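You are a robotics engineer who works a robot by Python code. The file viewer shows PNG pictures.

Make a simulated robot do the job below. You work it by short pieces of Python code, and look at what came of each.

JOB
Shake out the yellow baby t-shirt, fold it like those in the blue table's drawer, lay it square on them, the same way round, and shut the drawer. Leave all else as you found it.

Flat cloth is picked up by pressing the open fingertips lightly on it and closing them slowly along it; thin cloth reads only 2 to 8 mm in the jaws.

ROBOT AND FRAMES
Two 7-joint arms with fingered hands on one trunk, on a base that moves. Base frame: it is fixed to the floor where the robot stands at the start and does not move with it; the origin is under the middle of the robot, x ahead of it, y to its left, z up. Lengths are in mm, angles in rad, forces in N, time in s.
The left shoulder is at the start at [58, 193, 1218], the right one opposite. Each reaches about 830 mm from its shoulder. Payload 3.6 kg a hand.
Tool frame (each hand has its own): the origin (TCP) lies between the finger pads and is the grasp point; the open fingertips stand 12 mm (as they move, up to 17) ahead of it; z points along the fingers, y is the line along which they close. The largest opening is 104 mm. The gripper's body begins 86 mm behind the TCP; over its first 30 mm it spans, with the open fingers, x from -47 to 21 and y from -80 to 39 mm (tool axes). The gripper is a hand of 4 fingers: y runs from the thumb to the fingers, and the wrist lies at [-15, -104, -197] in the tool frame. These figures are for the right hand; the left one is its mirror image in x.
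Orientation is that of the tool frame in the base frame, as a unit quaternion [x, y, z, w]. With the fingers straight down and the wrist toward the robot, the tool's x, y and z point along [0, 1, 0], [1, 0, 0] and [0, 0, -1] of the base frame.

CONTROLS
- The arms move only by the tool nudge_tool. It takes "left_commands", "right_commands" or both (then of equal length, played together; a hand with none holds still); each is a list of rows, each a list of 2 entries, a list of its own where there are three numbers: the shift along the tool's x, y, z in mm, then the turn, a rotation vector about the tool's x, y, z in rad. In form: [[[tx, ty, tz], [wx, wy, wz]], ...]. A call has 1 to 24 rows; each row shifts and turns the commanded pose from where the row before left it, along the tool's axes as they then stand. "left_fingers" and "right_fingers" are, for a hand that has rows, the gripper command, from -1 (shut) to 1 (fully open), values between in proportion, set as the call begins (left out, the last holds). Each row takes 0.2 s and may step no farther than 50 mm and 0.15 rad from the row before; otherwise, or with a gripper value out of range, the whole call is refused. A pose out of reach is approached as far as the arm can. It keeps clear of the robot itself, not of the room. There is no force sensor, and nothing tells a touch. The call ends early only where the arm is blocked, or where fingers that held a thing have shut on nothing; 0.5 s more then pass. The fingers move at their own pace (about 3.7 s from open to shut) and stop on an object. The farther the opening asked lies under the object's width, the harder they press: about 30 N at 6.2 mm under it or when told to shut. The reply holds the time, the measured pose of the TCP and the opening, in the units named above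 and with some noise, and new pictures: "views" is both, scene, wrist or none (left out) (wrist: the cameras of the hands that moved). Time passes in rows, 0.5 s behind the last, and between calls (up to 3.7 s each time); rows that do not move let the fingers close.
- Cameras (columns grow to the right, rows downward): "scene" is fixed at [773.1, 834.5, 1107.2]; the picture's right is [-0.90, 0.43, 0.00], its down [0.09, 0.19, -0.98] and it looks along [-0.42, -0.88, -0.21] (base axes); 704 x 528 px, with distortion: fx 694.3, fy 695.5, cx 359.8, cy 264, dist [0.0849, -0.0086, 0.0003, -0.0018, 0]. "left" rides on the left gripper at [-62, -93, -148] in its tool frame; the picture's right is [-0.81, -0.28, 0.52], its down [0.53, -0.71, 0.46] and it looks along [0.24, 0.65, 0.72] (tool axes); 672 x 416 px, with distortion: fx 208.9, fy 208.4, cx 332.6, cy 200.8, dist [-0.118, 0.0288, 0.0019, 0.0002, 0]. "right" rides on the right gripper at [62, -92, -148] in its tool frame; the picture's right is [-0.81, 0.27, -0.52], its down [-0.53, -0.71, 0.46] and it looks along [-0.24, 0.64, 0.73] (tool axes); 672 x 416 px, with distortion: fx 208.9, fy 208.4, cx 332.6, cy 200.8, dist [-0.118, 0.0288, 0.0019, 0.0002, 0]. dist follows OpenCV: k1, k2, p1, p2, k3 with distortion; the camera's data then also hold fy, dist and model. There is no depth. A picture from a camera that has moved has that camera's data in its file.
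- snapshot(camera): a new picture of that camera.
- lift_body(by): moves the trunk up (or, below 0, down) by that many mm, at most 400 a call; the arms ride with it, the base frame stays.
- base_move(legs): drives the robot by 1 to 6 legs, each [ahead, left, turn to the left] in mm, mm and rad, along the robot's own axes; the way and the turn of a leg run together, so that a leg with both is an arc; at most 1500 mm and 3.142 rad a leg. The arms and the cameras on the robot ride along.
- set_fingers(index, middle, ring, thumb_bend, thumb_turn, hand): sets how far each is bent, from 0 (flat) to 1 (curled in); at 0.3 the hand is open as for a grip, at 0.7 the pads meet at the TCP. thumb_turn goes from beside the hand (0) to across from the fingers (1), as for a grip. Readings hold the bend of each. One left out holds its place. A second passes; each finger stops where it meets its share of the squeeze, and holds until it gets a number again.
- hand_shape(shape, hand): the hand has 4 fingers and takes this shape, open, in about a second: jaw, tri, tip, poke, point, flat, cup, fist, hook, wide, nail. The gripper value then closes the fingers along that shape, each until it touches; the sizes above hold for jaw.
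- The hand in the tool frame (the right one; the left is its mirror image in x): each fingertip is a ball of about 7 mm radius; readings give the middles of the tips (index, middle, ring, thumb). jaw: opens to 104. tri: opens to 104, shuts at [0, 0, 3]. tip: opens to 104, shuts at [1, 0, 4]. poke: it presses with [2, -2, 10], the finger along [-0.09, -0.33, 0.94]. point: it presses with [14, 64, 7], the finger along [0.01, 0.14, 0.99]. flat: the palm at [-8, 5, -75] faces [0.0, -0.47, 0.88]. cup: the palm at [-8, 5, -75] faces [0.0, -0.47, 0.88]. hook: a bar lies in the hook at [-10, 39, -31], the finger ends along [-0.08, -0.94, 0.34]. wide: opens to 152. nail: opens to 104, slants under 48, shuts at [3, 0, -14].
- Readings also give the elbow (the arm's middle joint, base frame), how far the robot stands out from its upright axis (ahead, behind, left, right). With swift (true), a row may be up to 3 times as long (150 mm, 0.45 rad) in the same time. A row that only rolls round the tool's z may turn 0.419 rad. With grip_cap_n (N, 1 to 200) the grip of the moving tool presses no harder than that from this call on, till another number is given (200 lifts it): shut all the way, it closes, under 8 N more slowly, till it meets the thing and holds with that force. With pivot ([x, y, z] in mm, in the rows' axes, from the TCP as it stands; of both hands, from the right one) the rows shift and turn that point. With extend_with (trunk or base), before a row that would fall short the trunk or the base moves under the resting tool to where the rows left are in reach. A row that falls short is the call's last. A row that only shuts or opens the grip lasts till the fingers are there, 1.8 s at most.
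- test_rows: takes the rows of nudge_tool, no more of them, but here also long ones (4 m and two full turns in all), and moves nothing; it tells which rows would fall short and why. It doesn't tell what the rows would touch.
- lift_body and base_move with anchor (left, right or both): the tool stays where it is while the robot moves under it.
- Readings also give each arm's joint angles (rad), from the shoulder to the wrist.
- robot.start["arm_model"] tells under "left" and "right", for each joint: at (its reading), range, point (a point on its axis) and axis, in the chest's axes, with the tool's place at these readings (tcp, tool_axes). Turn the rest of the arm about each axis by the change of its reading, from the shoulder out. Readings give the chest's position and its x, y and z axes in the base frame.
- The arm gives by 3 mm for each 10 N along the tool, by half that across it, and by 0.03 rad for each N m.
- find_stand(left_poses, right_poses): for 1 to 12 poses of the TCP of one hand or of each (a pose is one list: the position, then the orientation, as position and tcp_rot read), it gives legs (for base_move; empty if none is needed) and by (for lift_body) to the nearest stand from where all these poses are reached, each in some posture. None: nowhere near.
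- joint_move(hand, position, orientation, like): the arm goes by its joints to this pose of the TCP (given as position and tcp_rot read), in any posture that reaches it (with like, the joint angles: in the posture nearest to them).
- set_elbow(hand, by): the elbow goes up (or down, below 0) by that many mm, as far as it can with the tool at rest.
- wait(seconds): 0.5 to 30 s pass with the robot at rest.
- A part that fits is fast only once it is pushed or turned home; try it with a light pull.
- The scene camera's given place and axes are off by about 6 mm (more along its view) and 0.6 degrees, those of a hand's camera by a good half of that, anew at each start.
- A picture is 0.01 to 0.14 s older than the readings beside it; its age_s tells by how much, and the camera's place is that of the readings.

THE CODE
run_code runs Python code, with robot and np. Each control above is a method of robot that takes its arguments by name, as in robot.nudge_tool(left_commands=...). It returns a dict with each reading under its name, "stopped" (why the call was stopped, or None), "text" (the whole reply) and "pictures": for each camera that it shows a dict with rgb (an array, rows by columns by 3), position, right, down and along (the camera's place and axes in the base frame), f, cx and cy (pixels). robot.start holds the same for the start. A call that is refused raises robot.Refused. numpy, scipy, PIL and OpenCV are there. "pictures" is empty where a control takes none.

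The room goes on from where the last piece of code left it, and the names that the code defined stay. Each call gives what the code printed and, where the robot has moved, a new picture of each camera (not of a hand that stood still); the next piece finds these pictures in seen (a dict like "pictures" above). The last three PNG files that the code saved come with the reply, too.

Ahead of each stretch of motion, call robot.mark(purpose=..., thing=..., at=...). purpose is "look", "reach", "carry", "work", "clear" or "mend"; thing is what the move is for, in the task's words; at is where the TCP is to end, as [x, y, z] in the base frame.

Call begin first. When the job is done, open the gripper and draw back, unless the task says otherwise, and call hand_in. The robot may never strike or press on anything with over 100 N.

Request:
begin()

```text
The code runs in /workdir/runs/start0.
t: 0.0
left_position: [343.3, 346.4, 1006.3]
left_tcp_rot: [0.708, 0.706, -0.001, -0.002]
left_grip_width: 103.7
left_shape: jaw
left_bend: [0.3, 0.3, 0.3, 0.3, 0.97]
left_fingertips: [[-5.6, 58.0, 3.0], [11.0, 59.4, 3.8], [27.8, 59.8, 0.1], [-0.9, -59.0, 1.5]]
left_joint angles: [0.127, 0.838, 0.667, 2.491, 1.018, -1.679, 0.346]
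left_elbow: [26.0, 436.0, 1024.0]
right_position: [484.1, 26.2, 998.2]
right_tcp_rot: [0.707, 0.707, 0.001, -0.001]
right_grip_width: 103.7
right_shape: jaw
right_bend: [0.3, 0.3, 0.3, 0.3, 0.97]
right_fingertips: [[5.6, 57.9, 2.7], [-11.1, 59.6, 4.1], [-28.6, 58.4, 0.9], [0.6, -58.6, 1.6]]
right_joint angles: [1.173, 0.052, -0.784, 1.967, 0.134, -2.011, 0.836]
right_elbow: [289.0, -189.0, 1006.0]
trunk travel left (down, up): [-448.0, 89.0]
robot x, y, heading: [1.6, 1.2, 0.0]
stands out: [560.0, 260.0, 510.0, 260.0]
chest position: [39.7, -0.0, 1226.0]
chest axes: [[0.9171, 0.0, -0.3988], [0.0, 1.0, 0.0], [0.3988, 0.0, 0.9171]]
at 0 s; pictures: scene, right, left
```

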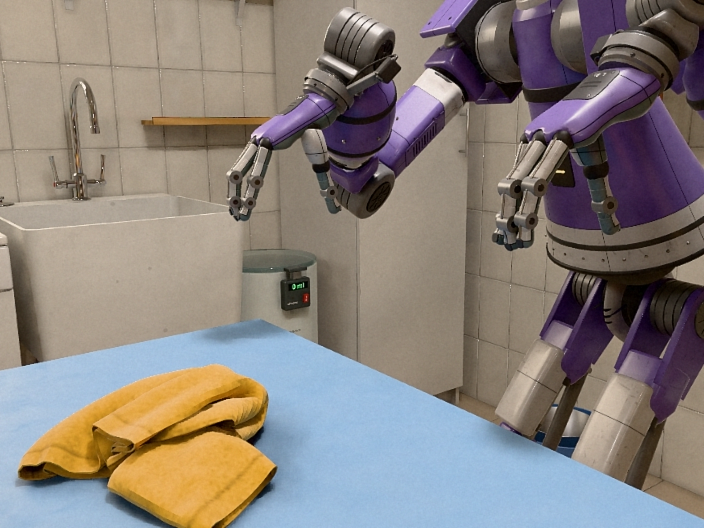

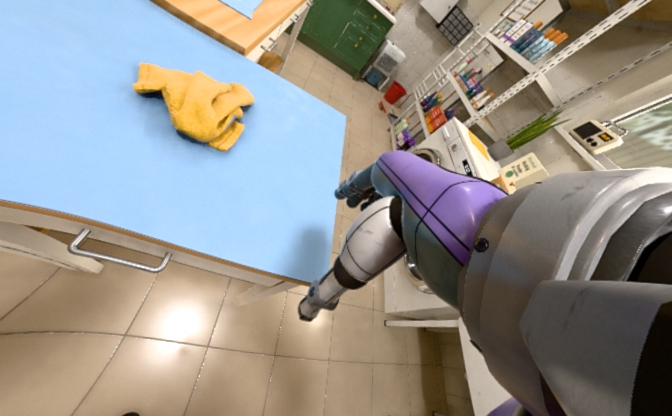

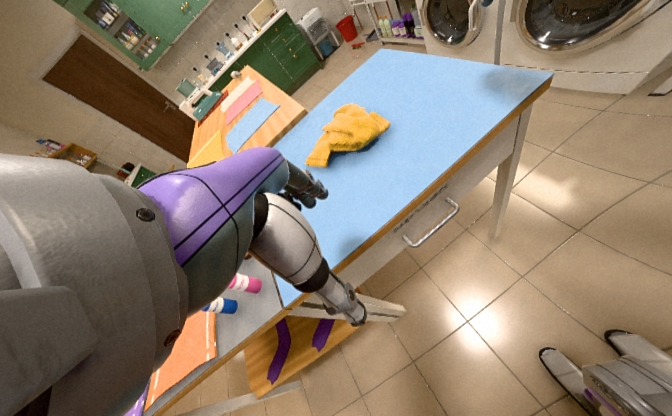

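```python
import numpy as np, cv2, json
from PIL import Image
from scipy.spatial.transform import Rotation as Rot
np.set_printoptions(precision=3, suppress=True, linewidth=150)
S=robot.start
print(S.keys())
for k,p in S['pictures'].items():
    print(k,{a:(b if a!='rgb' else b.shape) for a,b in p.items()})
print(S['arm_model'])
print(S['text'])
for k,p in S['pictures'].items():
    Image.fromarray(p['rgb']).resize((p['rgb'].shape[1]*2,p['rgb'].shape[0]*2),Image.LANCZOS).save(f'start_{k}.png')
```

```text
dict_keys(['stopped', 'text', 't', 'left_position', 'left_tcp_rot', 'left_grip_width', 'left_shape', 'left_bend', 'left_fingertips', 'left_joint angles', 'left_elbow', 'right_position', 'right_tcp_rot', 'right_grip_width', 'right_shape', 'right_bend', 'right_fingertips', 'right_joint angles', 'right_elbow', 'trunk travel left (down, up)', 'robot x, y, heading', 'stands out', 'chest position', 'chest axes', 'pictures', 'arm_model'])
scene {'position': array([ 773.1,  834.5, 1107.2]), 'right': array([-0.903,  0.43 ,  0.   ]), 'down': array([ 0.091,  0.191, -0.977]), 'along': array([-0.42 , -0.882, -0.212]), 'f': 694.3, 'cx': 359.8, 'cy': 264.0, 'fy': 695.5, 'dist': array([ 0.085, -0.009,  0.   , -0.002,  0.   ]), 'model': 'radial', 'age_s': 0.029, 'rgb': (528, 704, 3)}
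right {'position': array([ 392.3,   89.1, 1145.6]), 'right': array([ 0.276, -0.811,  0.516]), 'down': array([-0.713, -0.533, -0.456]), 'along': array([ 0.644, -0.243, -0.725]), 'f': 208.9, 'cx': 332.6, 'cy': 200.8, 'fy': 208.4, 'dist': array([-0.118,  0.029,  0.002,  0.   ,  0.   ]), 'model': 'radial', 'age_s': 0.035, 'rgb': (416, 672, 3)}
left {'position': array([ 251.5,  283.6, 1155.9]), 'right': array([-0.278, -0.81 , -0.517]), 'down': array([-0.714,  0.534, -0.453]), 'along': array([ 0.643,  0.243, -0.727]), 'f': 208.9, 'cx': 332.6, 'cy': 200.8, 'fy': 208.4, 'dist': array([-0.118,  0.029,  0.002,  0.   ,  0.   ]), 'model': 'radial', 'age_s': 0.039, 'rgb': (416, 672, 3)}
{'left': {'at': [0.12811, 0.83723, 0.66724, 2.49024, 1.01683, -1.67901, 0.3461], 'range': [[-1.15192, 2.96706], [-0.40143, 2.56563], [-2.56563, 2.56563], [0.03491, 2.51327], [-2.86234, 2.86234], [-2.00713, 2.00713], [-3.00197, 3.00197]], 'point': [[20.0, 124.6, 0.0], [20.0, 192.6, 0.0], [28.0, 262.1, -62.2], [67.7, 436.4, -191.0], [119.9, 427.9, -110.1], [192.1, 361.4, 59.4], [239.9, 361.4, 32.2]], 'axis': [[0.0, -1.0, 0.0], [0.9918, 0.0, 0.1277], [-0.0855, -0.7428, 0.664], [0.6882, -0.5259, -0.4998], [-0.3688, 0.3396, -0.8652], [-0.1693, -0.9398, -0.2967], [-0.8688, 0.0002, 0.4952]], 'slides': [False, False, False, False, False, False, False], 'tcp': [366.1, 346.4, -80.4], 'tool_axes': [[0.0015, 1.0, 0.0022], [0.9183, -0.0022, 0.3958], [0.3958, 0.0014, -0.9183]]}, 'right': {'at': [1.17321, 0.05306, -0.78278, 1.96786, 0.13422, -2.0101, 0.83619], 'range': [[-1.15192, 2.96706], [-0.40143, 2.56563], [-2.56563, 2.56563], [0.03491, 2.51327], [-2.86234, 2.86234], [-2.00713, 2.00713], [-3.00197, 3.00197]], 'point': [[20.0, -124.6, 0.0], [20.0, -192.6, 0.0], [106.2, -197.6, -36.2], [316.3, -188.6, -102.0], [338.0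, -120.3, -37.1], [324.0, 10.9, 107.6], [371.9, 10.9, 80.5]], 'axis': [[0.0, -1.0, 0.0], [-0.3872, 0.0, -0.922], [0.9207, -0.053, -0.3866], [0.2384, -0.708, 0.6648], [-0.0711, 0.67, 0.739], [0.3658, -0.6717, 0.6442], [0.8701, 0.0012, -0.4929]], 'slides': [False, False, False, False, False, False, False], 'tcp': [498.4, 26.2, -31.7], 'tool_axes': [[0.0, 1.0, 0.0023], [0.9173, -0.0009, 0.3983], [0.3983, 0.0021, -0.9173]]}}
t: 0.0
left_position: [343.3, 346.4, 1006.3]
left_tcp_rot: [0.708, 0.706, -0.001, -0.002]
left_grip_width: 103.7
left_shape: jaw
left_bend: [0.3, 0.3, 0.3, 0.3, 0.97]
left_fingertips: [[-5.6, 58.0, 3.0], [11.0, 59.4, 3.8], [27.8, 59.8, 0.1], [-0.9, -59.0, 1.5]]
left_joint angles: [0.127, 0.838, 0.667, 2.491, 1.018, -1.679, 0.346]
left_elbow: [26.0, 436.0, 1024.0]
right_position: [484.1, 26.2, 998.2]
right_tcp_rot: [0.707, 0.707, 0.001, -0.001]
right_grip_width: 103.7
right_shape: jaw
right_bend: [0.3, 0.3, 0.3, 0.3, 0.97]
right_fingertips: [[5.6, 57.9, 2.7], [-11.1, 59.6, 4.1], [-28.6, 58.4, 0.9], [0.6, -58.6, 1.6]]
right_joint angles: [1.173, 0.052, -0.784, 1.967, 0.134, -2.011, 0.836]
right_elbow: [289.0, -189.0, 1006.0]
trunk travel left (down, up): [-448.0, 89.0]
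robot x, y, heading: [1.6, 1.2, 0.0]
stands out: [560.0, 260.0, 510.0, 260.0]
chest position: [39.7, -0.0, 1226.0]
chest axes: [[0.9171, 0.0, -0.3988], [0.0, 1.0, 0.0], [0.3988, 0.0, 0.9171]]
at 0 s; pictures: start_scene.png, start_right.png, start_left.png
```

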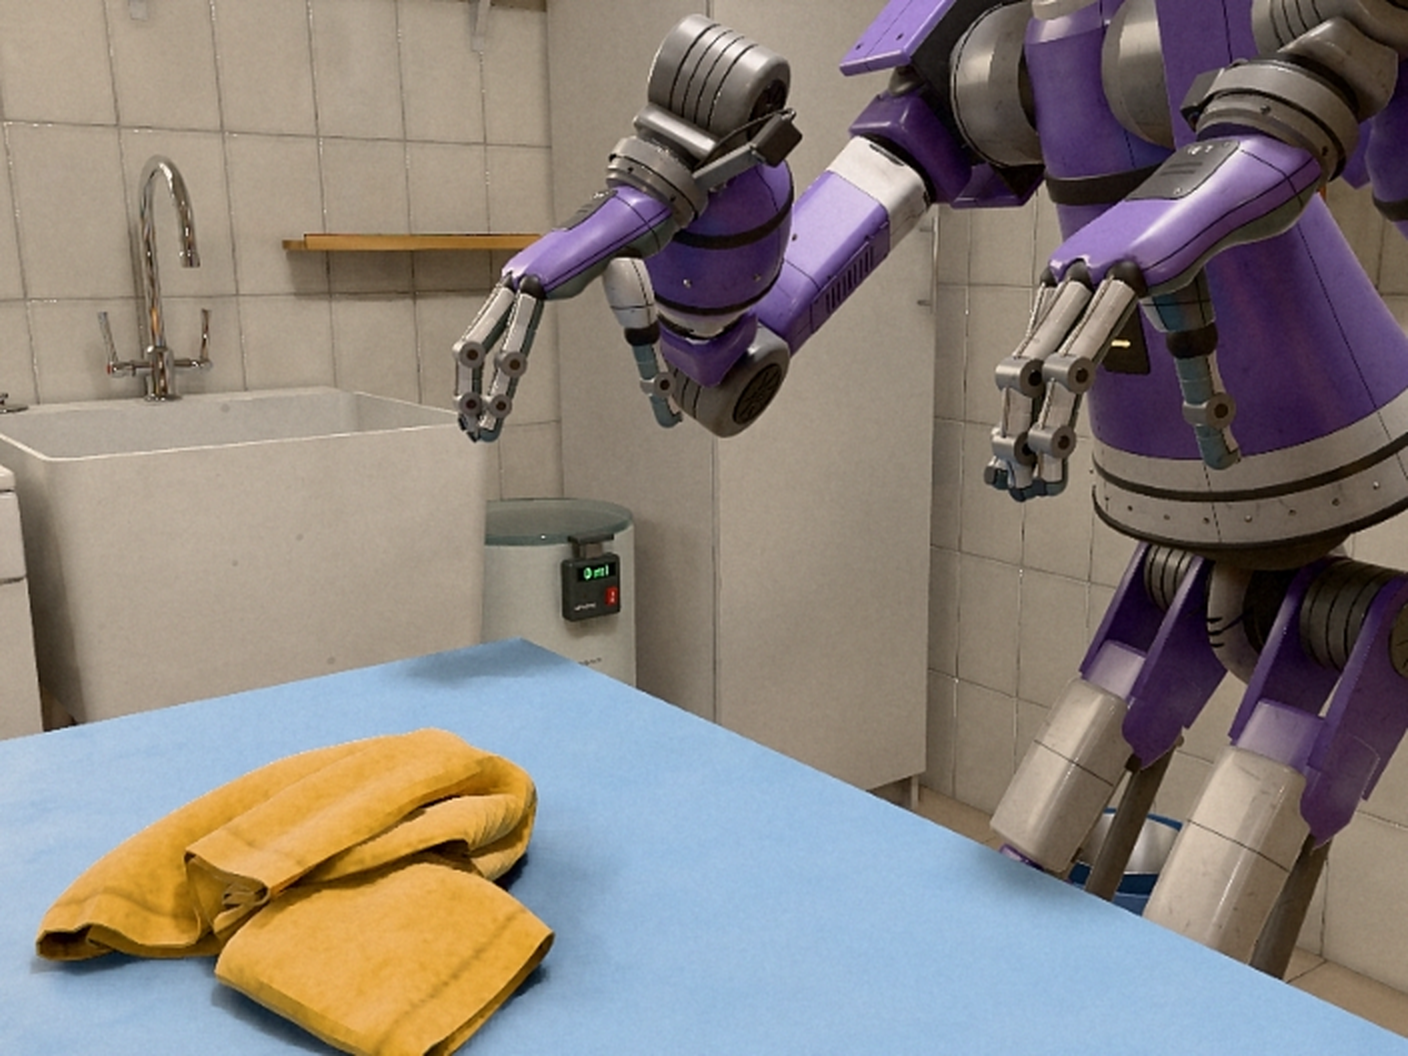

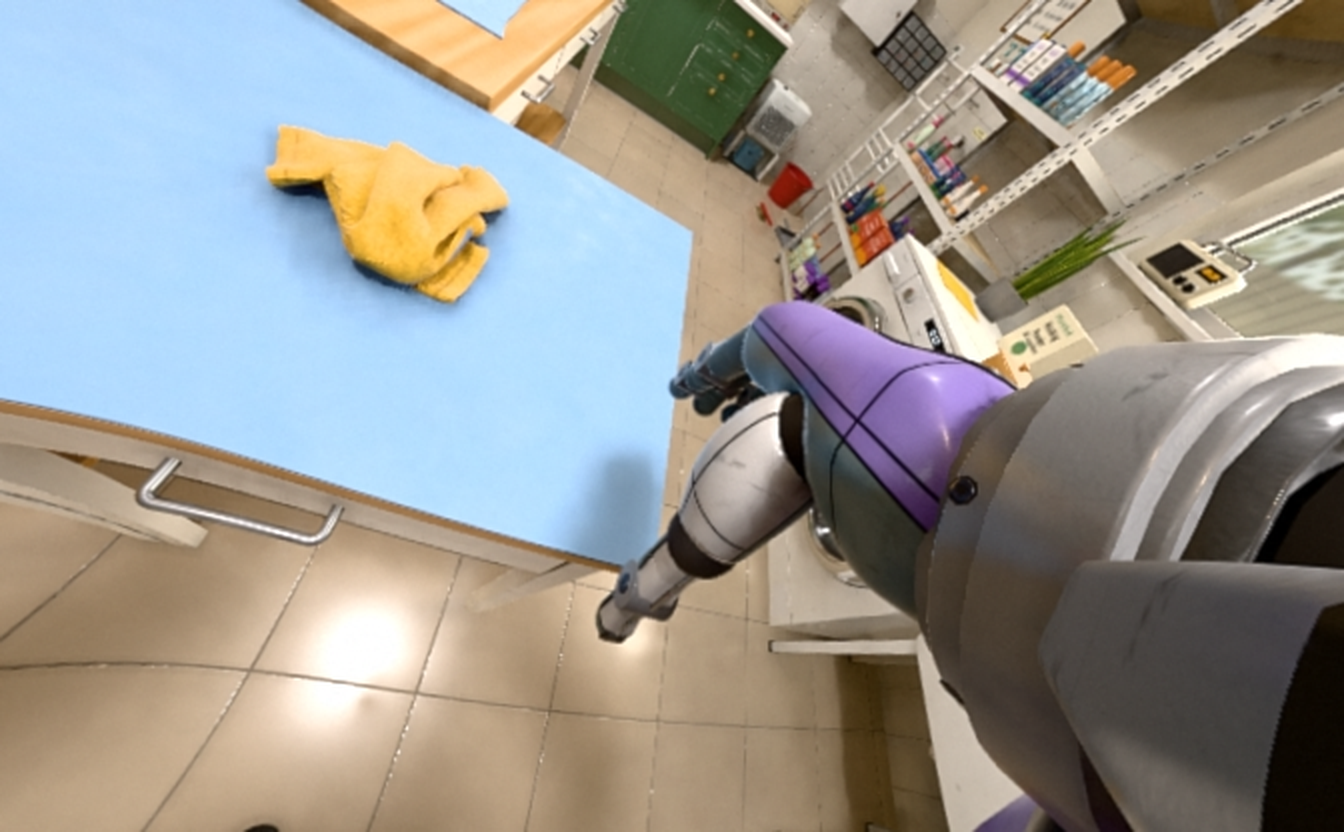

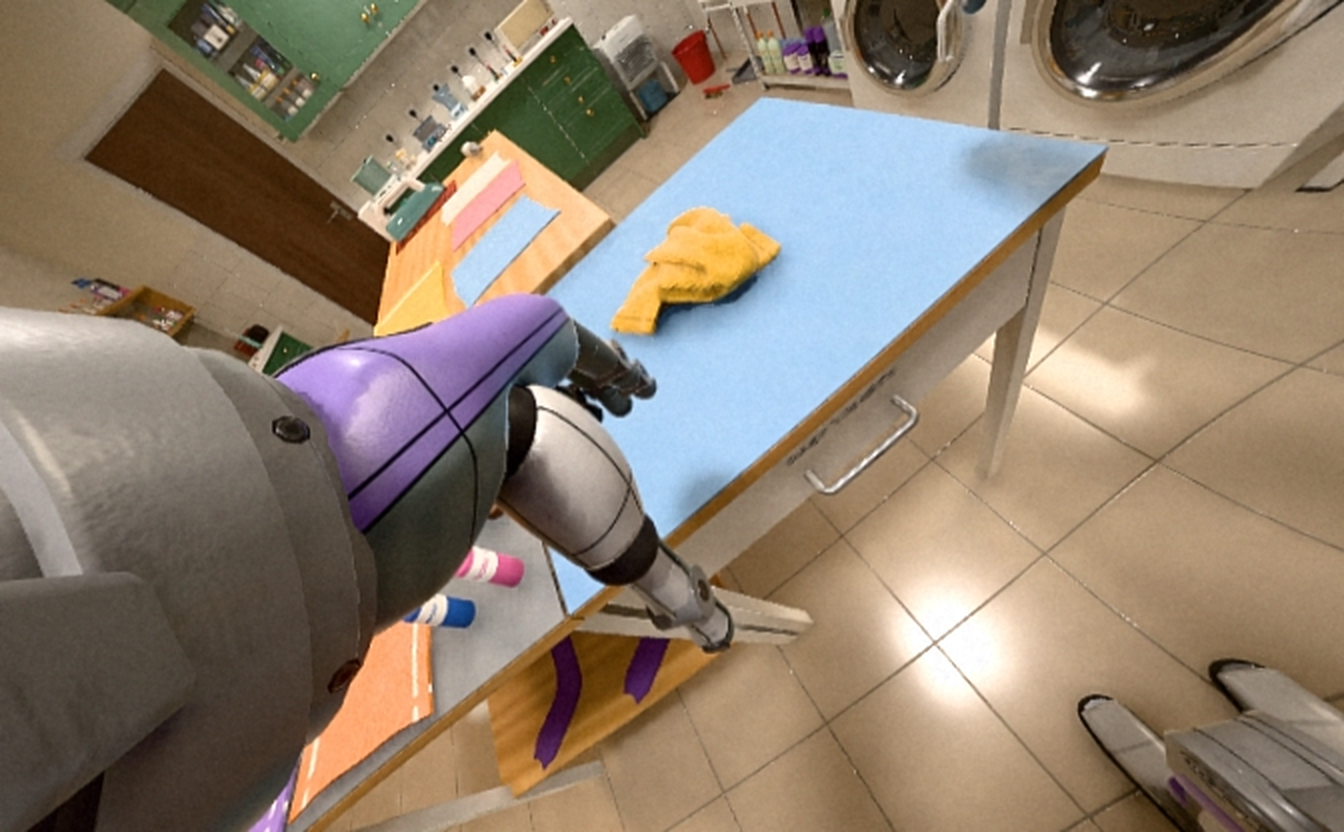

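```python
def Kd(p): return np.array([[p['f'],0,p['cx']],[0,p.get('fy',p['f']),p['cy']],[0,0,1.]]), np.array(p['dist'],float)
def Rc(p):
    M=np.array([p['right'],p['down'],p['along']],float)
    U,_,Vt=np.linalg.svd(M); return U@Vt
def ray(p,uv):
    K,d=Kd(p)
    xy=cv2.undistortPointsIter(np.array([[uv]],float),K,d,None,None,(cv2.TERM_CRITERIA_COUNT|cv2.TERM_CRITERIA_EPS,100,1e-9))[0,0]
    v=Rc(p).T@np.array([xy[0],xy[1],1.]); return np.array(p['position'],float), v/np.linalg.norm(v)
def onz(p,uv,z):
    o,v=ray(p,uv); return o+v*(z-o[2])/v[2]
def tri(*obs):
    A=np.zeros((3,3));b=np.zeros(3);rs=[]
    for p,uv in obs:
        o,v=ray(p,uv);M=np.eye(3)-np.outer(v,v);A+=M;b+=M@o;rs.append((o,M))
    X=np.linalg.solve(A,b)
    return X,[round(float(np.linalg.norm(M@(X-o))),1) for o,M in rs]
def proj(p,X):
    X=np.atleast_2d(np.array(X,float)); c=(X-np.array(p['position']))@Rc(p).T
    K,d=Kd(p); z=np.maximum(c[:,2],1e-6); x=c[:,0]/z;y=c[:,1]/z;r2=x*x+y*y
    rad=1+d[0]*r2+d[1]*r2**2+d[4]*r2**3
    xd=x*rad+2*d[2]*x*y+d[3]*(r2+2*x*x); yd=y*rad+d[2]*(r2+2*y*y)+2*d[3]*x*y
    uv=np.stack([K[0,0]*xd+K[0,2],K[1,1]*yd+K[1,2]],1)
    uv[(c[:,2]<=1)|(r2>(6 if p['f']<400 else 1.5))]=-1000
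    return uv
def ortho(p,z,xr,yr,s=2,grid=50):
    # picture up = +x, picture left = +y
    xs=np.arange(xr[1],xr[0],-1/s); ys=np.arange(yr[1],yr[0],-1/s)
    Y,X=np.meshgrid(ys,xs); P=np.stack([X.ravel(),Y.ravel(),np.full(X.size,z)],1)
    uv=proj(p,P).astype(np.float32)
    im=cv2.remap(p['rgb'],uv[:,0].reshape(X.shape),uv[:,1].reshape(X.shape),cv2.INTER_CUBIC)
    im=np.ascontiguousarray(im)
    if grid:
        ov=im.copy()
        for x in range(int(np.ceil(xr[0]/grid))*grid,int(xr[1])+1,grid):
            r=int((xr[1]-x)*s); cv2.line(ov,(0,r),(im.shape[1],r),(0,0,0),1); cv2.putText(im,str(x),(2,r-2),0,0.45,(200,0,0),1);cv2.putText(ov,str(x),(2,r-2),0,0.45,(200,0,0),1)
        for y in range(int(np.ceil(yr[0]/grid))*grid,int(yr[1])+1,grid):
            c=int((yr[1]-y)*s); cv2.line(ov,(c,0),(c,im.shape[0]),(0,0,0),1); cv2.putText(im,str(y),(c+2,12),0,0.45,(200,0,0),1);cv2.putText(ov,str(y),(c+2,12),0,0.45,(200,0,0),1)
        im=cv2.addWeighted(im,0.75,ov,0.25,0)
    return im
def save(im,n): Image.fromarray(im).save(n+'.png')
def crop(p,u0,v0,u1,v1,s=4,grid=20):
    im=np.array(Image.fromarray(p['rgb'][v0:v1,u0:u1]).resize(((u1-u0)*s,(v1-v0)*s),Image.BICUBIC))
    if grid:
        for u in range(int(np.ceil(u0/grid))*grid,u1,grid):
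            c=int((u-u0+0.5)*s); cv2.line(im,(c,0),(c,8),(255,0,0),1); cv2.putText(im,str(u),(c+2,18),0,0.4,(255,0,0),1)
        for v in range(int(np.ceil(v0/grid))*grid,v1,grid):
            r=int((v-v0+0.5)*s); cv2.line(im,(0,r),(8,r),(255,0,0),1); cv2.putText(im,str(v),(10,r+4),0,0.4,(255,0,0),1)
    return im
P0=S['pictures']; sc,rr,ll=P0['scene'],P0['right'],P0['left']
print('near right corner',tri((sc,(261,319)),(ll,(553,73))))
print('far right corner',tri((rr,(346,116)),(ll,(381,48.5))))
print('handle L elbow',tri((rr,(72,249)),(ll,(414,245))))
print('handle R elbow',tri((rr,(159,270)),(ll,(457,208))))
print('handle L root',tri((rr,(86,231)),(ll,(405,236))))
print('handle R root',tri((rr,(169,254)),(ll,(448,199))))
print('sleeve corner',tri((rr,(139,63)),(ll,(306,163))))
print('sleeve corner2',tri((rr,(133,86)),(ll,(327,166)),(sc,(276,467))))
```

```text
near right corner (array([501.708, -58.517, 832.96 ]), [3.9, 3.9])
far right corner (array([972.143,  43.938, 840.934]), [1.3, 1.3])
handle L elbow (array([411.477, 298.616, 717.836]), [0.6, 0.6])
handle R elbow (array([435.214, 184.284, 717.219]), [0.1, 0.1])
handle L root (array([437.911, 305.388, 720.789]), [0.1, 0.1])
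handle R root (array([462.918, 187.202, 718.97 ]), [0.9, 0.9])
sleeve corner (array([679.851, 415.597, 848.865]), [1.0, 1.0])
sleeve corner2 (array([624.129, 371.83 , 849.273]), [3.9, 3.6, 2.4])
at 0 s; pictures: none, as the robot has not moved
```

```python
a=ortho(rr,838,(300,1050),(-150,750),s=1.2); b=ortho(ll,838,(300,1050),(-150,750),s=1.2)
save(a,'a');save(b,'b')
save(crop(sc,0,340,320,528,s=4),'c')
```

```text
at 0 s; pictures: a.png, b.png, c.png
```

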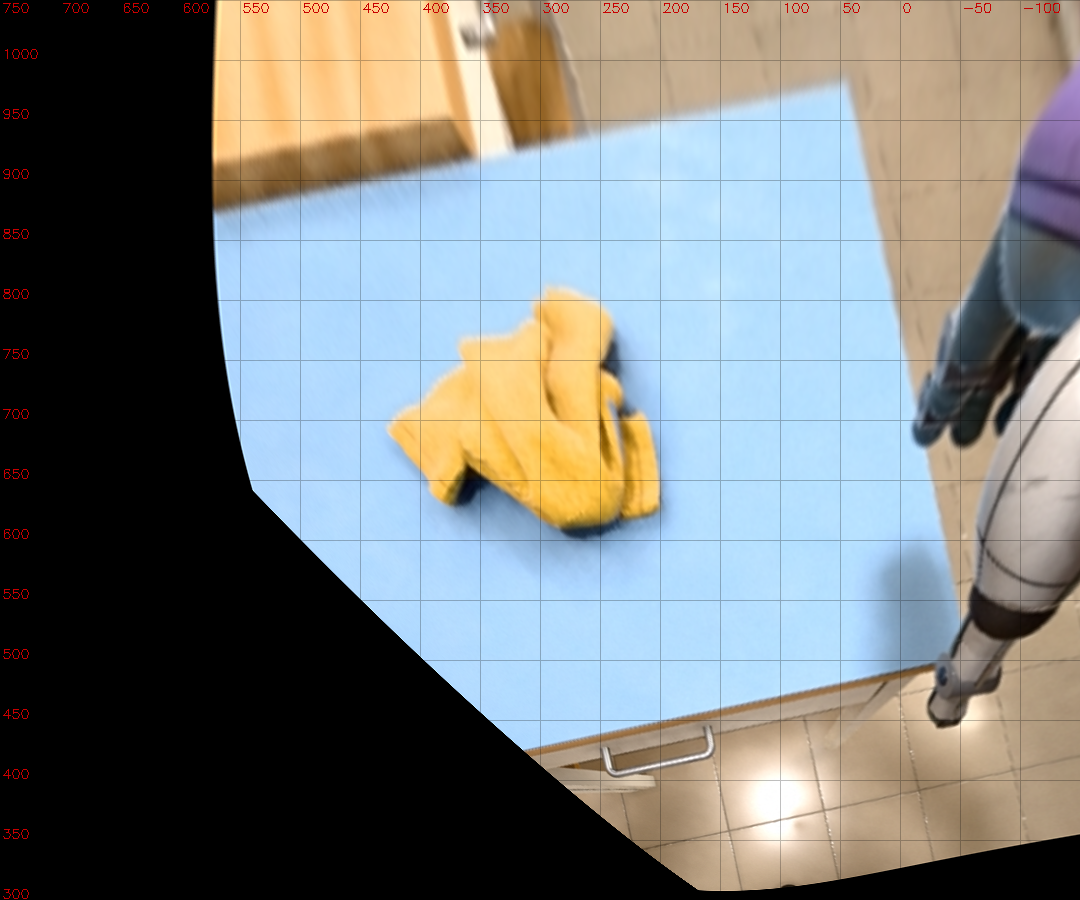

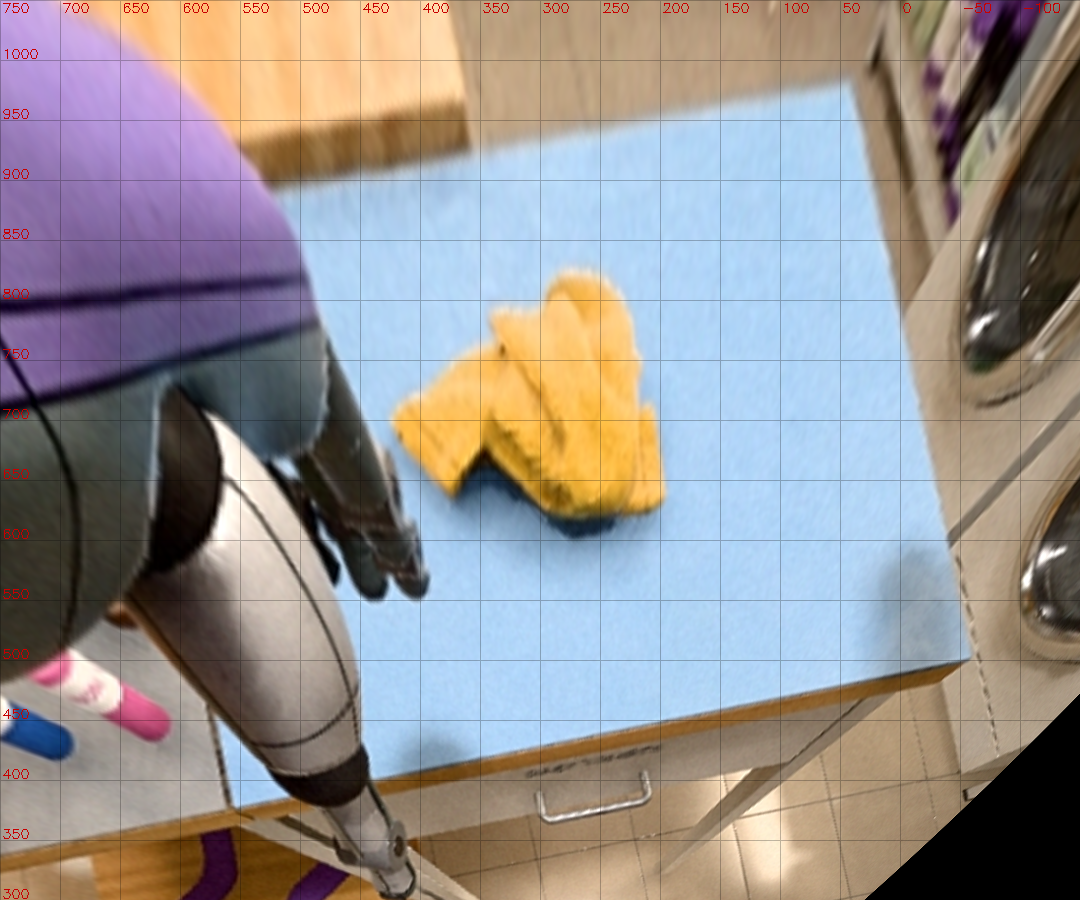

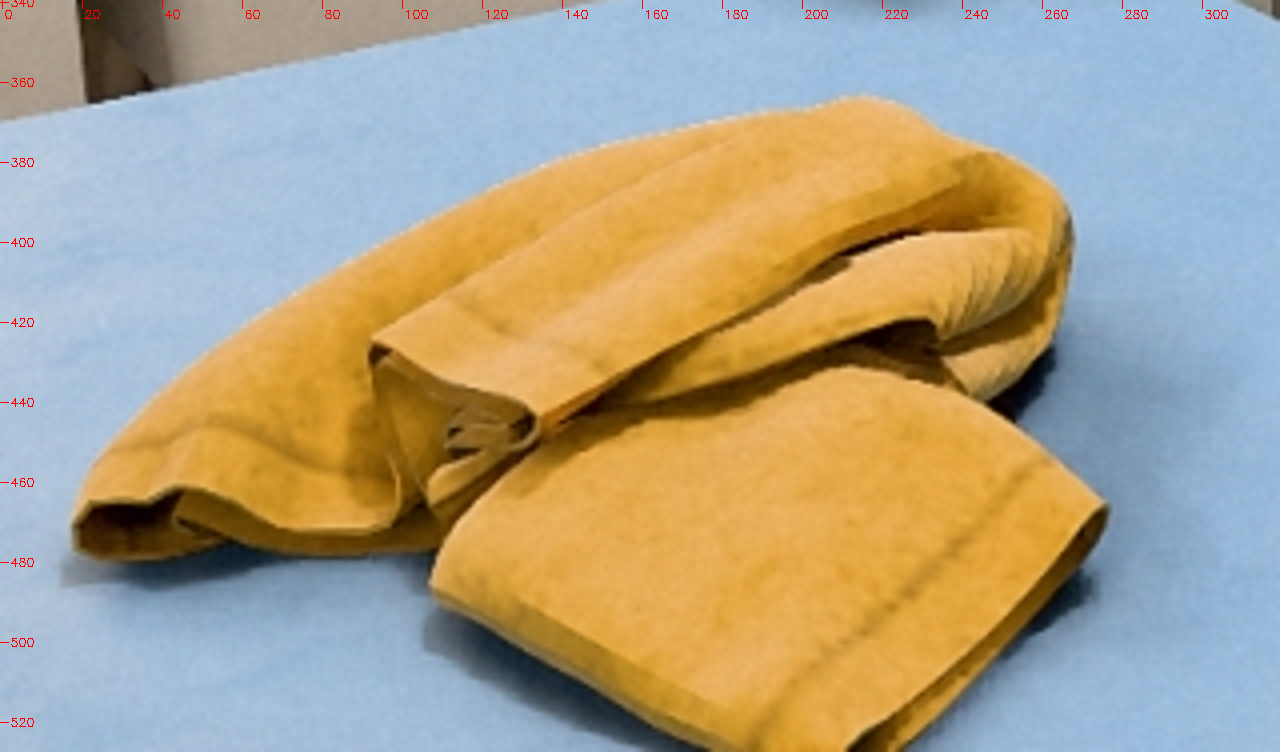

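```python
def ony(p,uv,y):
    o,v=ray(p,uv); return o+v*(y-o[1])/v[1]
print('toes',onz(ll,(541,349),30),onz(ll,(607,333),30))
for uv in [(573,452),(588,410),(620,350),(548,250),(547,205)]: print('left leg / belly',uv,ony(sc,uv,100),ony(sc,uv,0))
for uv in [(497,412),(538,340),(570,272)]: print('right leg',uv,ony(sc,uv,-100))
for z in (830,835,840):
    print(z,[onz(sc,uv,z)[:2] for uv in [(261,319),(703,519),(0,370)]],[onz(ll,uv,z)[:2] for uv in [(553,73),(381,48.5),(284,307)]],[onz(rr,uv,z)[:2] for uv in [(346,116),(10,200),(300,279)]])
save(crop(ll,360,140,520,280,s=7,grid=10),'a'); save(crop(rr,50,190,210,290,s=7,grid=10),'b')
```

```text
toes [ 88.06  119.569  30.   ] [ 83.982 -72.743  30.   ]
left leg / belly (573, 452) [ 71.585 100.    612.095] [-23.924  -0.    544.687]
left leg / belly (588, 410) [ 47.461 100.    674.115] [-51.333   0.    615.151]
left leg / belly (620, 350) [ -7.223 100.    759.596] [-113.462    0.     712.271]
left leg / belly (548, 250) [138.861 100.    923.977] [ 52.512   0.    899.032]
left leg / belly (547, 205) [145.178 100.    985.954] [ 59.688   0.    969.447]
right leg (497, 412) [  60.175 -100.     591.166]
right leg (538, 340) [ -22.84  -100.     712.105]
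right leg (570, 272) [ -86.106 -100.     829.826]
830 [array([500.005, -56.478]), array([366.315, 533.962]), array([811.831,   2.884])] [array([508.353, -66.585]), array([993.843,  36.125]), array([380.654, 562.609])] [array([995.843,  42.529]), array([427.547, 315.75 ]), array([497.91 , -12.884])]
835 [array([504.931, -40.407]), array([373.652, 539.383]), array([811.133,  17.885])] [array([504.412, -61.212]), array([982.454,  39.922]), array([378.672, 558.329])] [array([986.281,  43.266]), array([426.989, 312.159]), array([496.237, -11.269])]
840 [array([509.857, -24.336]), array([380.989, 544.804]), array([810.434,  32.885])] [array([500.472, -55.839]), array([971.065,  43.719]), array([376.691, 554.048])] [array([976.719,  44.004]), array([426.43 , 308.568]), array([494.563,  -9.653])]
at 0 s; pictures: a.png, b.png
```

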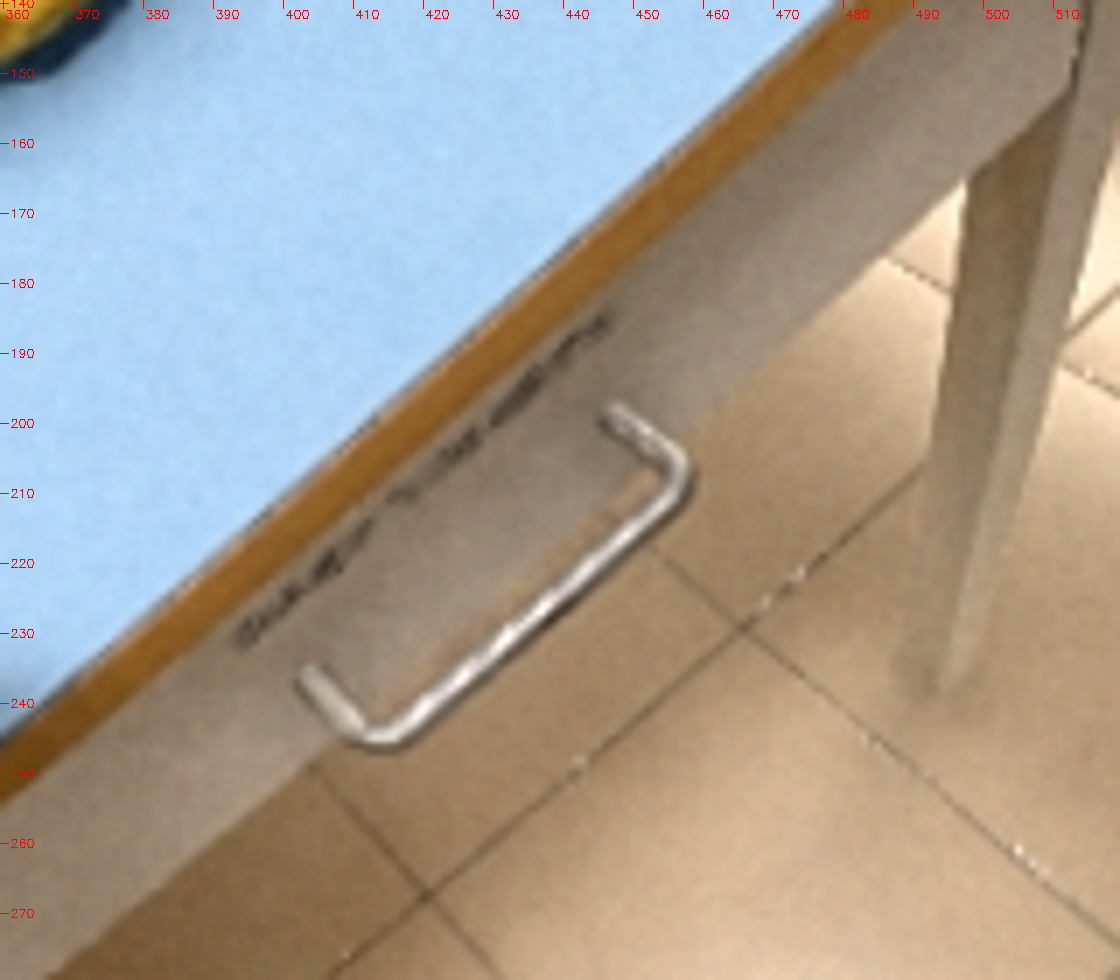

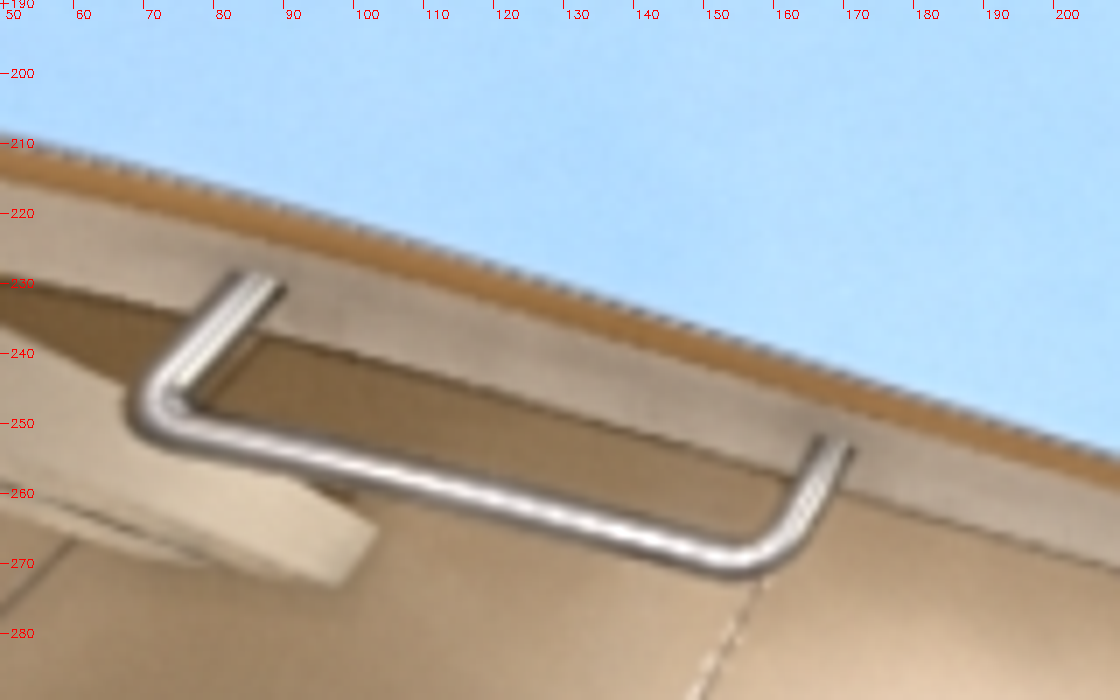

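```python
for a,b in [((403,235.5),(86,230)),((446.5,198.5),(168.5,253)),((413,245),(71.5,248.5)),((456.5,207),(158,269.5))]:
    print(tri((ll,a),(rr,b)))
print('floor pts',[onz(sc,uv,0) for uv in [(457,403),(470,397),(500,410),(660,478),(700,495)]])
TH=np.radians(11.7); TO=np.array([438.5,249.,0])
RT=Rot.from_euler('z',TH).as_matrix()
def T2B(p): return TO+RT@np.array(p,float)
def B2T(p): return (np.array(p,float)-TO)@RT
DOWN=np.array([[0,1,0],[1,0,0],[0,0,-1.]]).T
def oriR(yaw=0,tilt=0,roll=0):
    # degrees; tilt>0: fingers point forward; roll about the closing line's heading
    return Rot.from_euler('z',yaw,degrees=True).as_matrix()@Rot.from_euler('x',roll,degrees=True).as_matrix()@Rot.from_euler('y',-tilt,degrees=True).as_matrix()@DOWN
def ori(yaw=0,tilt=0,roll=0): return RT@oriR(yaw,tilt,roll)
last=S
def pose(h,r=None):
    r=r or last
    return np.array(r[h+'_position'],float),Rot.from_quat(r[h+'_tcp_rot']).as_matrix()
def rows_from(p,R,poses):
    out=[]
    for q,Q in poses:
        out.append([[float(x) for x in R.T@(q-p)],[float(x) for x in Rot.from_matrix(R.T@Q).as_rotvec()]]); p,R=q,Q
    return out
def test(h,poses):
    p,R=pose(h); r=robot.test_rows(**{h+'_commands':rows_from(p,R,poses)}); return r['text']
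print([B2T(x) for x in [(500.5,-56,840),(974,44,840),(376.7,554,840),(426.4,308.6,840),(494.6,-9.7,840),(411.5,298.6,718),(435.2,184.3,717)]])
for D,y in [(560,0),(560,-100),(520,-150)]:
    print(D,y,test('right',[(np.array([D-70,y,780.]),oriR(0,40)),(np.array([D-17,y,718.]),oriR(0,40)),(np.array([D-150,y,718.]),oriR(0,40)),(np.array([D-220,y,718.]),oriR(0,40)),(np.array([D-290,y,718.]),oriR(0,40))]))
```

```text
(array([440.207, 307.818, 720.231]), [1.3, 1.3])
(array([464.237, 188.943, 720.675]), [0.2, 0.2])
(array([412.207, 300.115, 717.488]), [1.1, 1.1])
(array([434.869, 184.909, 723.081]), [0.3, 0.3])
floor pts [array([ -665.229, -1304.104,     0.   ]), array([ -744.644, -1331.65 ,     0.   ]), array([ -777.859, -1180.606,     0.   ]), array([-922.497, -571.343,    0.   ]), array([-950.719, -455.238,    0.   ])]
[array([  -1.138, -311.236,  840.   ]), array([ 482.802, -309.333,  840.   ]), array([  1.334, 311.195, 840.   ]), array([  0.238,  60.815, 840.   ]), array([   2.473, -264.701,  840.   ]), array([-16.381,  54.045, 718.   ]), array([-16.352, -62.687, 717.   ])]
560 0 every row is in reach
right fingertips at the last pose, as now bent (base frame): [[316.0, 6.0, 753.0], [318.0, -11.0, 753.0], [315.0, -28.0, 756.0], [226.0, 0.0, 679.0]]
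560 -100 every row is in reach
right fingertips at the last pose, as now bent (base frame): [[316.0, -94.0, 753.0], [318.0, -111.0, 753.0], [315.0, -128.0, 756.0], [226.0, -100.0, 679.0]]
520 -150 every row is in reach
right fingertips at the last pose, as now bent (base frame): [[276.0, -144.0, 753.0], [277.0, -161.0, 753.0], [275.0, -178.0, 756.0], [186.0, -150.0, 679.0]]
at 0 s; pictures: scene
```

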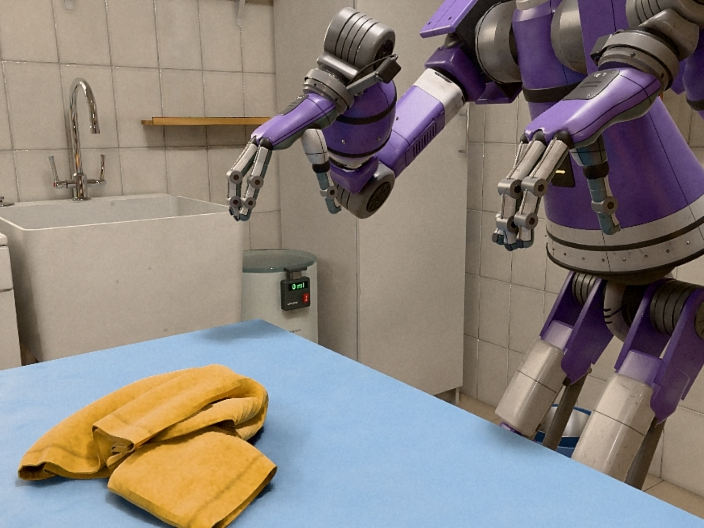

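```python
for D,y in [(480,-20),(440,-20),(410,-20)]:
    print(D,y,test('right',[(np.array([D-70,y,780.]),oriR(0,40)),(np.array([D-17,y,718.]),oriR(0,40))]+[(np.array([D-17-k,y,718.]),oriR(0,40)) for k in (100,150,200,230,260,290)]))
for tilt in (0,20):
  for yaw in (0,45,90):
    print(tilt,yaw,test('right',[(np.array([500,-100,900.]),oriR(yaw,tilt))]+[(np.array([x,-100,845.]),oriR(yaw,tilt)) for x in range(550,900,25)]))
```

```text
480 -20 right hand would fall short: row 8 (row 8: the arm would meet the robot's body; short by 20.0 mm and 0.0 rad; no clear posture reaches the last pose from here; it does with the base 0.0 mm ahead and 100.0 to the left; it does with the tool turned by [0.401, 0.0, 0.332] rad about the base axes; with extend_with the robot looks for a place from which the rows are in reach)
right fingertips at the last pose, as now bent (base frame): [[219.0, -14.0, 753.0], [221.0, -31.0, 753.0], [218.0, -48.0, 756.0], [129.0, -20.0, 679.0]]
440 -20 right hand would fall short: row 7, 8 (row 7: the arm would meet the robot's body; short by 30.0 mm and 0.0 rad; no clear posture reaches the last pose from here; it does with the base -71.0 mm ahead and 71.0 to the left; with extend_with the robot looks for a place from which the rows are in reach)
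right fingertips at the last pose, as now bent (base frame): [[179.0, -14.0, 753.0], [181.0, -31.0, 753.0], [178.0, -48.0, 756.0], [89.0, -20.0, 679.0]]
410 -20 right hand would fall short: row 6, 7, 8 (row 6: the arm would meet the robot's body; short by 30.0 mm and 0.0 rad; no clear posture reaches the last pose from here; it does with the base 0.0 mm ahead and 200.0 to the left; with extend_with the robot looks for a place from which the rows are in reach)
right fingertips at the last pose, as now bent (base frame): [[149.0, -14.0, 753.0], [151.0, -31.0, 753.0], [148.0, -48.0, 756.0], [59.0, -20.0, 679.0]]
0 0 right hand would fall short: row 10, 11, 12, 13, 14, 15 (row 10: the arm is stretched; short by 17.0 mm and 0.0 rad; no clear posture reaches the last pose from here; it does with the base 200.0 mm ahead and 0.0 to the left; with extend_with the robot looks for a place from which the rows are in reach)
right fingertips at the last pose, as now bent (base frame): [[933.0, -95.0, 842.0], [934.0, -112.0, 841.0], [934.0, -129.0, 845.0], [816.0, -100.0, 843.0]]
0 45 right hand would fall short: row 9, 10, 11, 12, 13, 14, 15 (row 9: the arm is stretched; short by 28.0 mm and 0.0 rad; no clear posture reaches the last pose from here; it does with the base 200.0 mm ahead and 0.0 to the left and the trunk moved by -150.0; with extend_with the robot looks for a place from which the rows are in reach)
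right fingertips at the last pose, as now bent (base frame): [[912.0, -55.0, 842.0], [925.0, -67.0, 841.0], [937.0, -79.0, 845.0], [834.0, -142.0, 843.0]]
0 90 right hand would fall short: row 5, 6, 7, 8, 9, 10, 11, 12, 13, 14, 15 (row 5: the arm is stretched; short by 5.0 mm and 0.0 rad; no clear posture reaches the last pose from here; it does with the base 300.0 mm ahead and 0.0 to the left; with extend_with the robot looks for a place from which the rows are in reach)
right fingertips at the last pose, as now bent (base frame): [[869.0, -42.0, 842.0], [886.0, -41.0, 841.0], [903.0, -42.0, 845.0], [875.0, -159.0, 843.0]]
20 0 right hand would fall short: row 12, 13, 14, 15 (row 12: the arm is stretched; short by 22.0 mm and 0.0 rad; the last pose is in reach with the trunk moved by -300.0 mm; with extend_with the robot looks for a place from which the rows are in reach)
right fingertips at the last pose, as now bent (base frame): [[931.0, -95.0, 861.0], [932.0, -112.0, 861.0], [931.0, -129.0, 865.0], [820.0, -100.0, 822.0]]
20 45 right hand would fall short: row 10, 11, 12, 13, 14, 15 (row 10: the arm is stretched; short by 27.0 mm and 0.0 rad; no clear posture reaches the last pose from here; it does with the base 100.0 mm ahead and 0.0 to the left and the trunk moved by -300.0; with extend_with the robot looks for a place from which the rows are in reach)
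right fingertips at the last pose, as now bent (base frame): [[910.0, -57.0, 862.0], [923.0, -69.0, 862.0], [934.0, -82.0, 866.0], [836.0, -140.0, 823.0]]
20 90 right hand would fall short: row 5, 6, 7, 8, 9, 10, 11, 12, 13, 14, 15 (row 5: the arm is stretched; short by 27.0 mm and 0.0 rad; no clear posture reaches the last pose from here; it does with the base 300.0 mm ahead and 0.0 to the left and the trunk moved by -150.0; with extend_with the robot looks for a place from which the rows are in reach)
right fingertips at the last pose, as now bent (base frame): [[869.0, -45.0, 862.0], [886.0, -44.0, 861.0], [903.0, -45.0, 865.0], [875.0, -155.0, 823.0]]
at 0 s; pictures: scene
```

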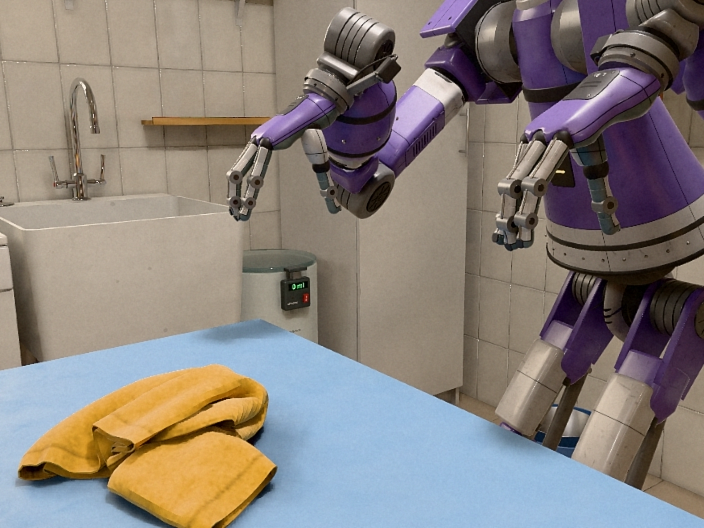

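```python
from scipy.interpolate import PchipInterpolator
from scipy.spatial.transform import Slerp
CMD={h:pose(h) for h in ('left','right')}
def upd(r,hands=()):
    global last
    last=r
    for h in hands: CMD[h]=pose(h,r)
def fing(w): return float(np.clip(w/52.-1,-1,1))
def curve(start,wps,smooth=True):
    ps=[start[0]]+[np.array(w[0],float) for w in wps]; Rs=[start[1]]
    for w in wps: Rs.append(w[1] if w[1] is not None else Rs[-1])
    d=[max(np.linalg.norm(ps[i+1]-ps[i]),330*Rot.from_matrix(Rs[i].T@Rs[i+1]).magnitude(),1e-3) for i in range(len(wps))]
    s=np.r_[0,np.cumsum(d)]
    f=PchipInterpolator(s,np.array(ps)) if smooth and len(ps)>2 else (lambda t:np.array([np.interp(t,s,np.array(ps)[:,k]) for k in range(3)]))
    sl=Slerp(s,Rot.from_matrix(np.array(Rs)))
    return s[-1],lambda u:(np.array(f(min(u*s[-1],s[-1]))),sl(min(u*s[-1],s[-1])).as_matrix())
def plan(left=None,right=None,step=40,n=None,smooth=True):
    C={h:curve(CMD[h],w,smooth) for h,w in (('left',left),('right',right)) if w}
    N=n or max(1,int(np.ceil(max(c[0] for c in C.values())/step)))
    while True:
        u=np.arange(1,N+1)/N
        if N>=4: u=0.6*u+0.4*(0.5-0.5*np.cos(np.pi*u))
        PP={h:[c[1](t) for t in u] for h,c in C.items()}
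        RW={h:rows_from(*CMD[h],PP[h]) for h in C}
        if all(np.linalg.norm(a)<49.5 and np.linalg.norm(b)<0.148 for h in RW for a,b in RW[h]): return PP,RW
        N+=1
def brief(r):
    s=f"t={r['t']} stopped={r['stopped']}"
    for h in ('left','right'):
        p,R=pose(h,r); s+=f"\n {h}: T{B2T(p).round(1)} cmdT{B2T(CMD[h][0]).round(1)} w={r[h+'_grip_width']} rot.err={Rot.from_matrix(R.T@CMD[h][1]).magnitude():.3f} elbowT{B2T(r[h+'_elbow']).round()}"
    print(s)
def play(PP,RW,lf=None,rf=None,views=None,hold=0,**kw):
    RW={h:RW[h]+[[[0,0,0],[0,0,0]]]*hold for h in RW}
    N=len(next(iter(RW.values()))); k=int(np.ceil(N/24)); m=int(np.ceil(N/k))
    for i in range(0,N,m):
        a={h+'_commands':RW[h][i:i+m] for h in RW}
        if i==0:
            if lf is not None:a['left_fingers']=fing(lf)
            if rf is not None:a['right_fingers']=fing(rf)
        if views and i+m>=N:a['views']=views
        r=robot.nudge_tool(**a,**kw); upd(r)
        if r['stopped']:
            upd(r,list(RW)); print(r['text'][:600]); brief(r); return r
    for h in RW: CMD[h]=PP[h][-1]
    brief(r); return r
def go(left=None,right=None,lf=None,rf=None,step=40,n=None,smooth=True,views=None,hold=0,**kw):
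    PP,RW=plan(left,right,step,n,smooth); return play(PP,RW,lf,rf,views,hold,**kw)
def chk(left=None,right=None,step=40,n=None,smooth=True):
    PP,RW=plan(left,right,step,n,smooth)
    N=len(next(iter(PP.values()))); idx=sorted(set(np.linspace(0,N-1,min(N,24)).round().astype(int)))
    r=robot.test_rows(**{h+'_commands':rows_from(*CMD[h],[PP[h][i] for i in idx]) for h in PP}); print(N,'rows:',r['text'].split('\n')[0] if 'every row' in r['text'] and 'short' not in r['text'] else r['text'])
def W(x,y,z,yaw=None,tilt=0,roll=0): return (T2B((x,y,z)), None if yaw is None else ori(yaw,tilt,roll))
def mark(purpose,thing,p): robot.mark(purpose=purpose,thing=thing,at=[float(round(x)) for x in T2B(p)])
def base_to(tx,ty,**kw):
    x,y,hd=last['robot x, y, heading']; g=T2B((tx,ty,0))[:2]; th=TH-hd
    c,s=np.cos(hd),np.sin(hd); d=np.array([[c,s],[-s,c]])@(g-[x,y])
    V=np.eye(2) if abs(th)<1e-4 else np.array([[np.sin(th)/th,-(1-np.cos(th))/th],[(1-np.cos(th))/th,np.sin(th)/th]])
    a=np.linalg.solve(V,d); r=robot.base_move(legs=[[float(a[0]),float(a[1]),float(th)]],**kw); upd(r,('left','right'))
    print(r['stopped'],r['robot x, y, heading'],B2T(list(r['robot x, y, heading'][:2])+[0])); return r
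mark('reach',"drawer's handle",(-70,-10,765))
r=base_to(-500,0)
brief(r)
wp=[W(-85,5,890,0,20),W(-75,-10,770,0,42)]
chk(right=wp)
```

```text
None [-52.0, 145.1, 0.202] [-501.378   -2.274    0.   ]
t=2.1 stopped=None
 left: T[-158.1  343.2 1006.3] cmdT[-158.1  343.2 1006.3] w=103.7 rot.err=0.000 elbowT[-476.  435. 1024.]
 right: T[-17.7  22.7 998.2] cmdT[-17.7  22.7 998.2] w=103.7 rot.err=0.000 elbowT[-214. -191. 1006.]
7 rows: every row is in reach
at 2 s; pictures: scene, right, left
```

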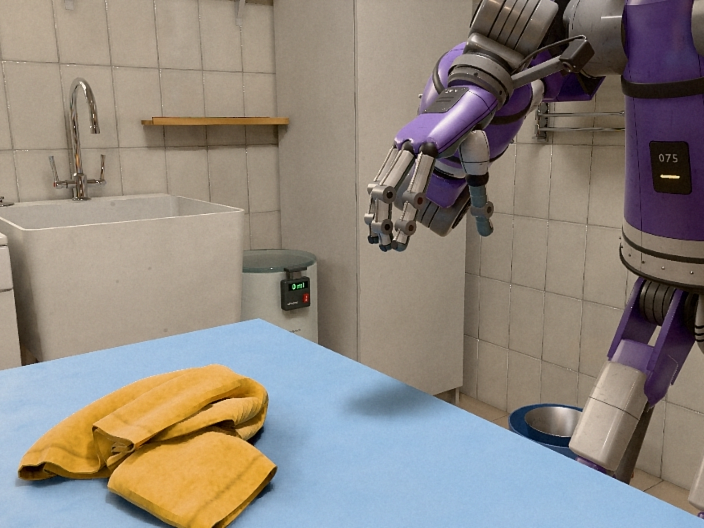

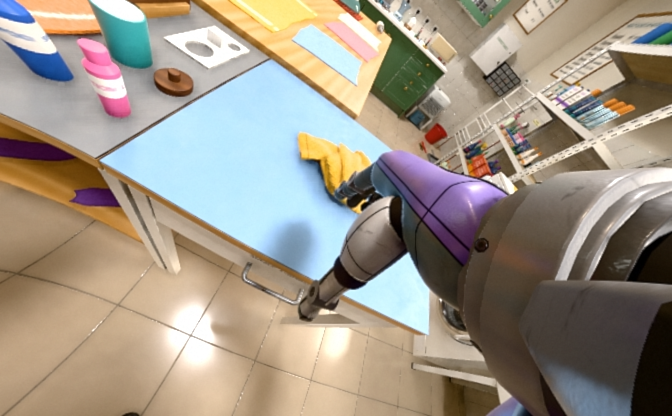

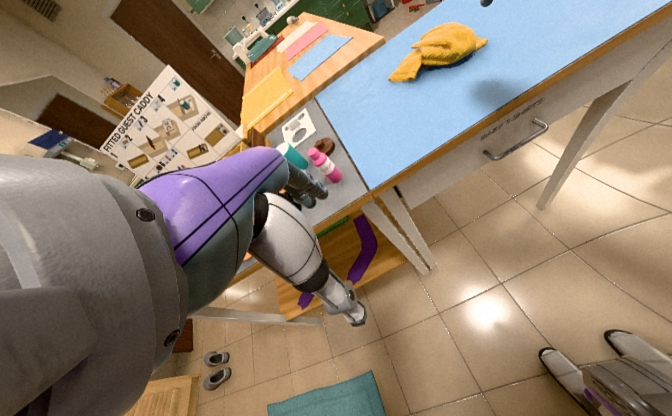

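```python
P1=dict(seen)
r=go(right=[W(-92,5,890,0,20),W(-70,-8,762,0,45)],rf=32,step=28,views='both')
print(r['right_fingertips'])
```

```text
t=5.0 stopped=None
 left: T[-158.5  344.4 1006.3] cmdT[-158.1  343.2 1006.3] w=103.7 rot.err=0.000 elbowT[-476.  436. 1024.]
 right: T[-70.   -7.3 762.1] cmdT[-70.  -8. 762.] w=31.6 rot.err=0.004 elbowT[-354. -284.  931.]
[[6.2, 23.0, 3.8], [-11.2, 23.0, 4.4], [-26.9, 23.4, 0.0], [0.4, -23.5, 3.4]]
at 5 s; pictures: scene, right
```

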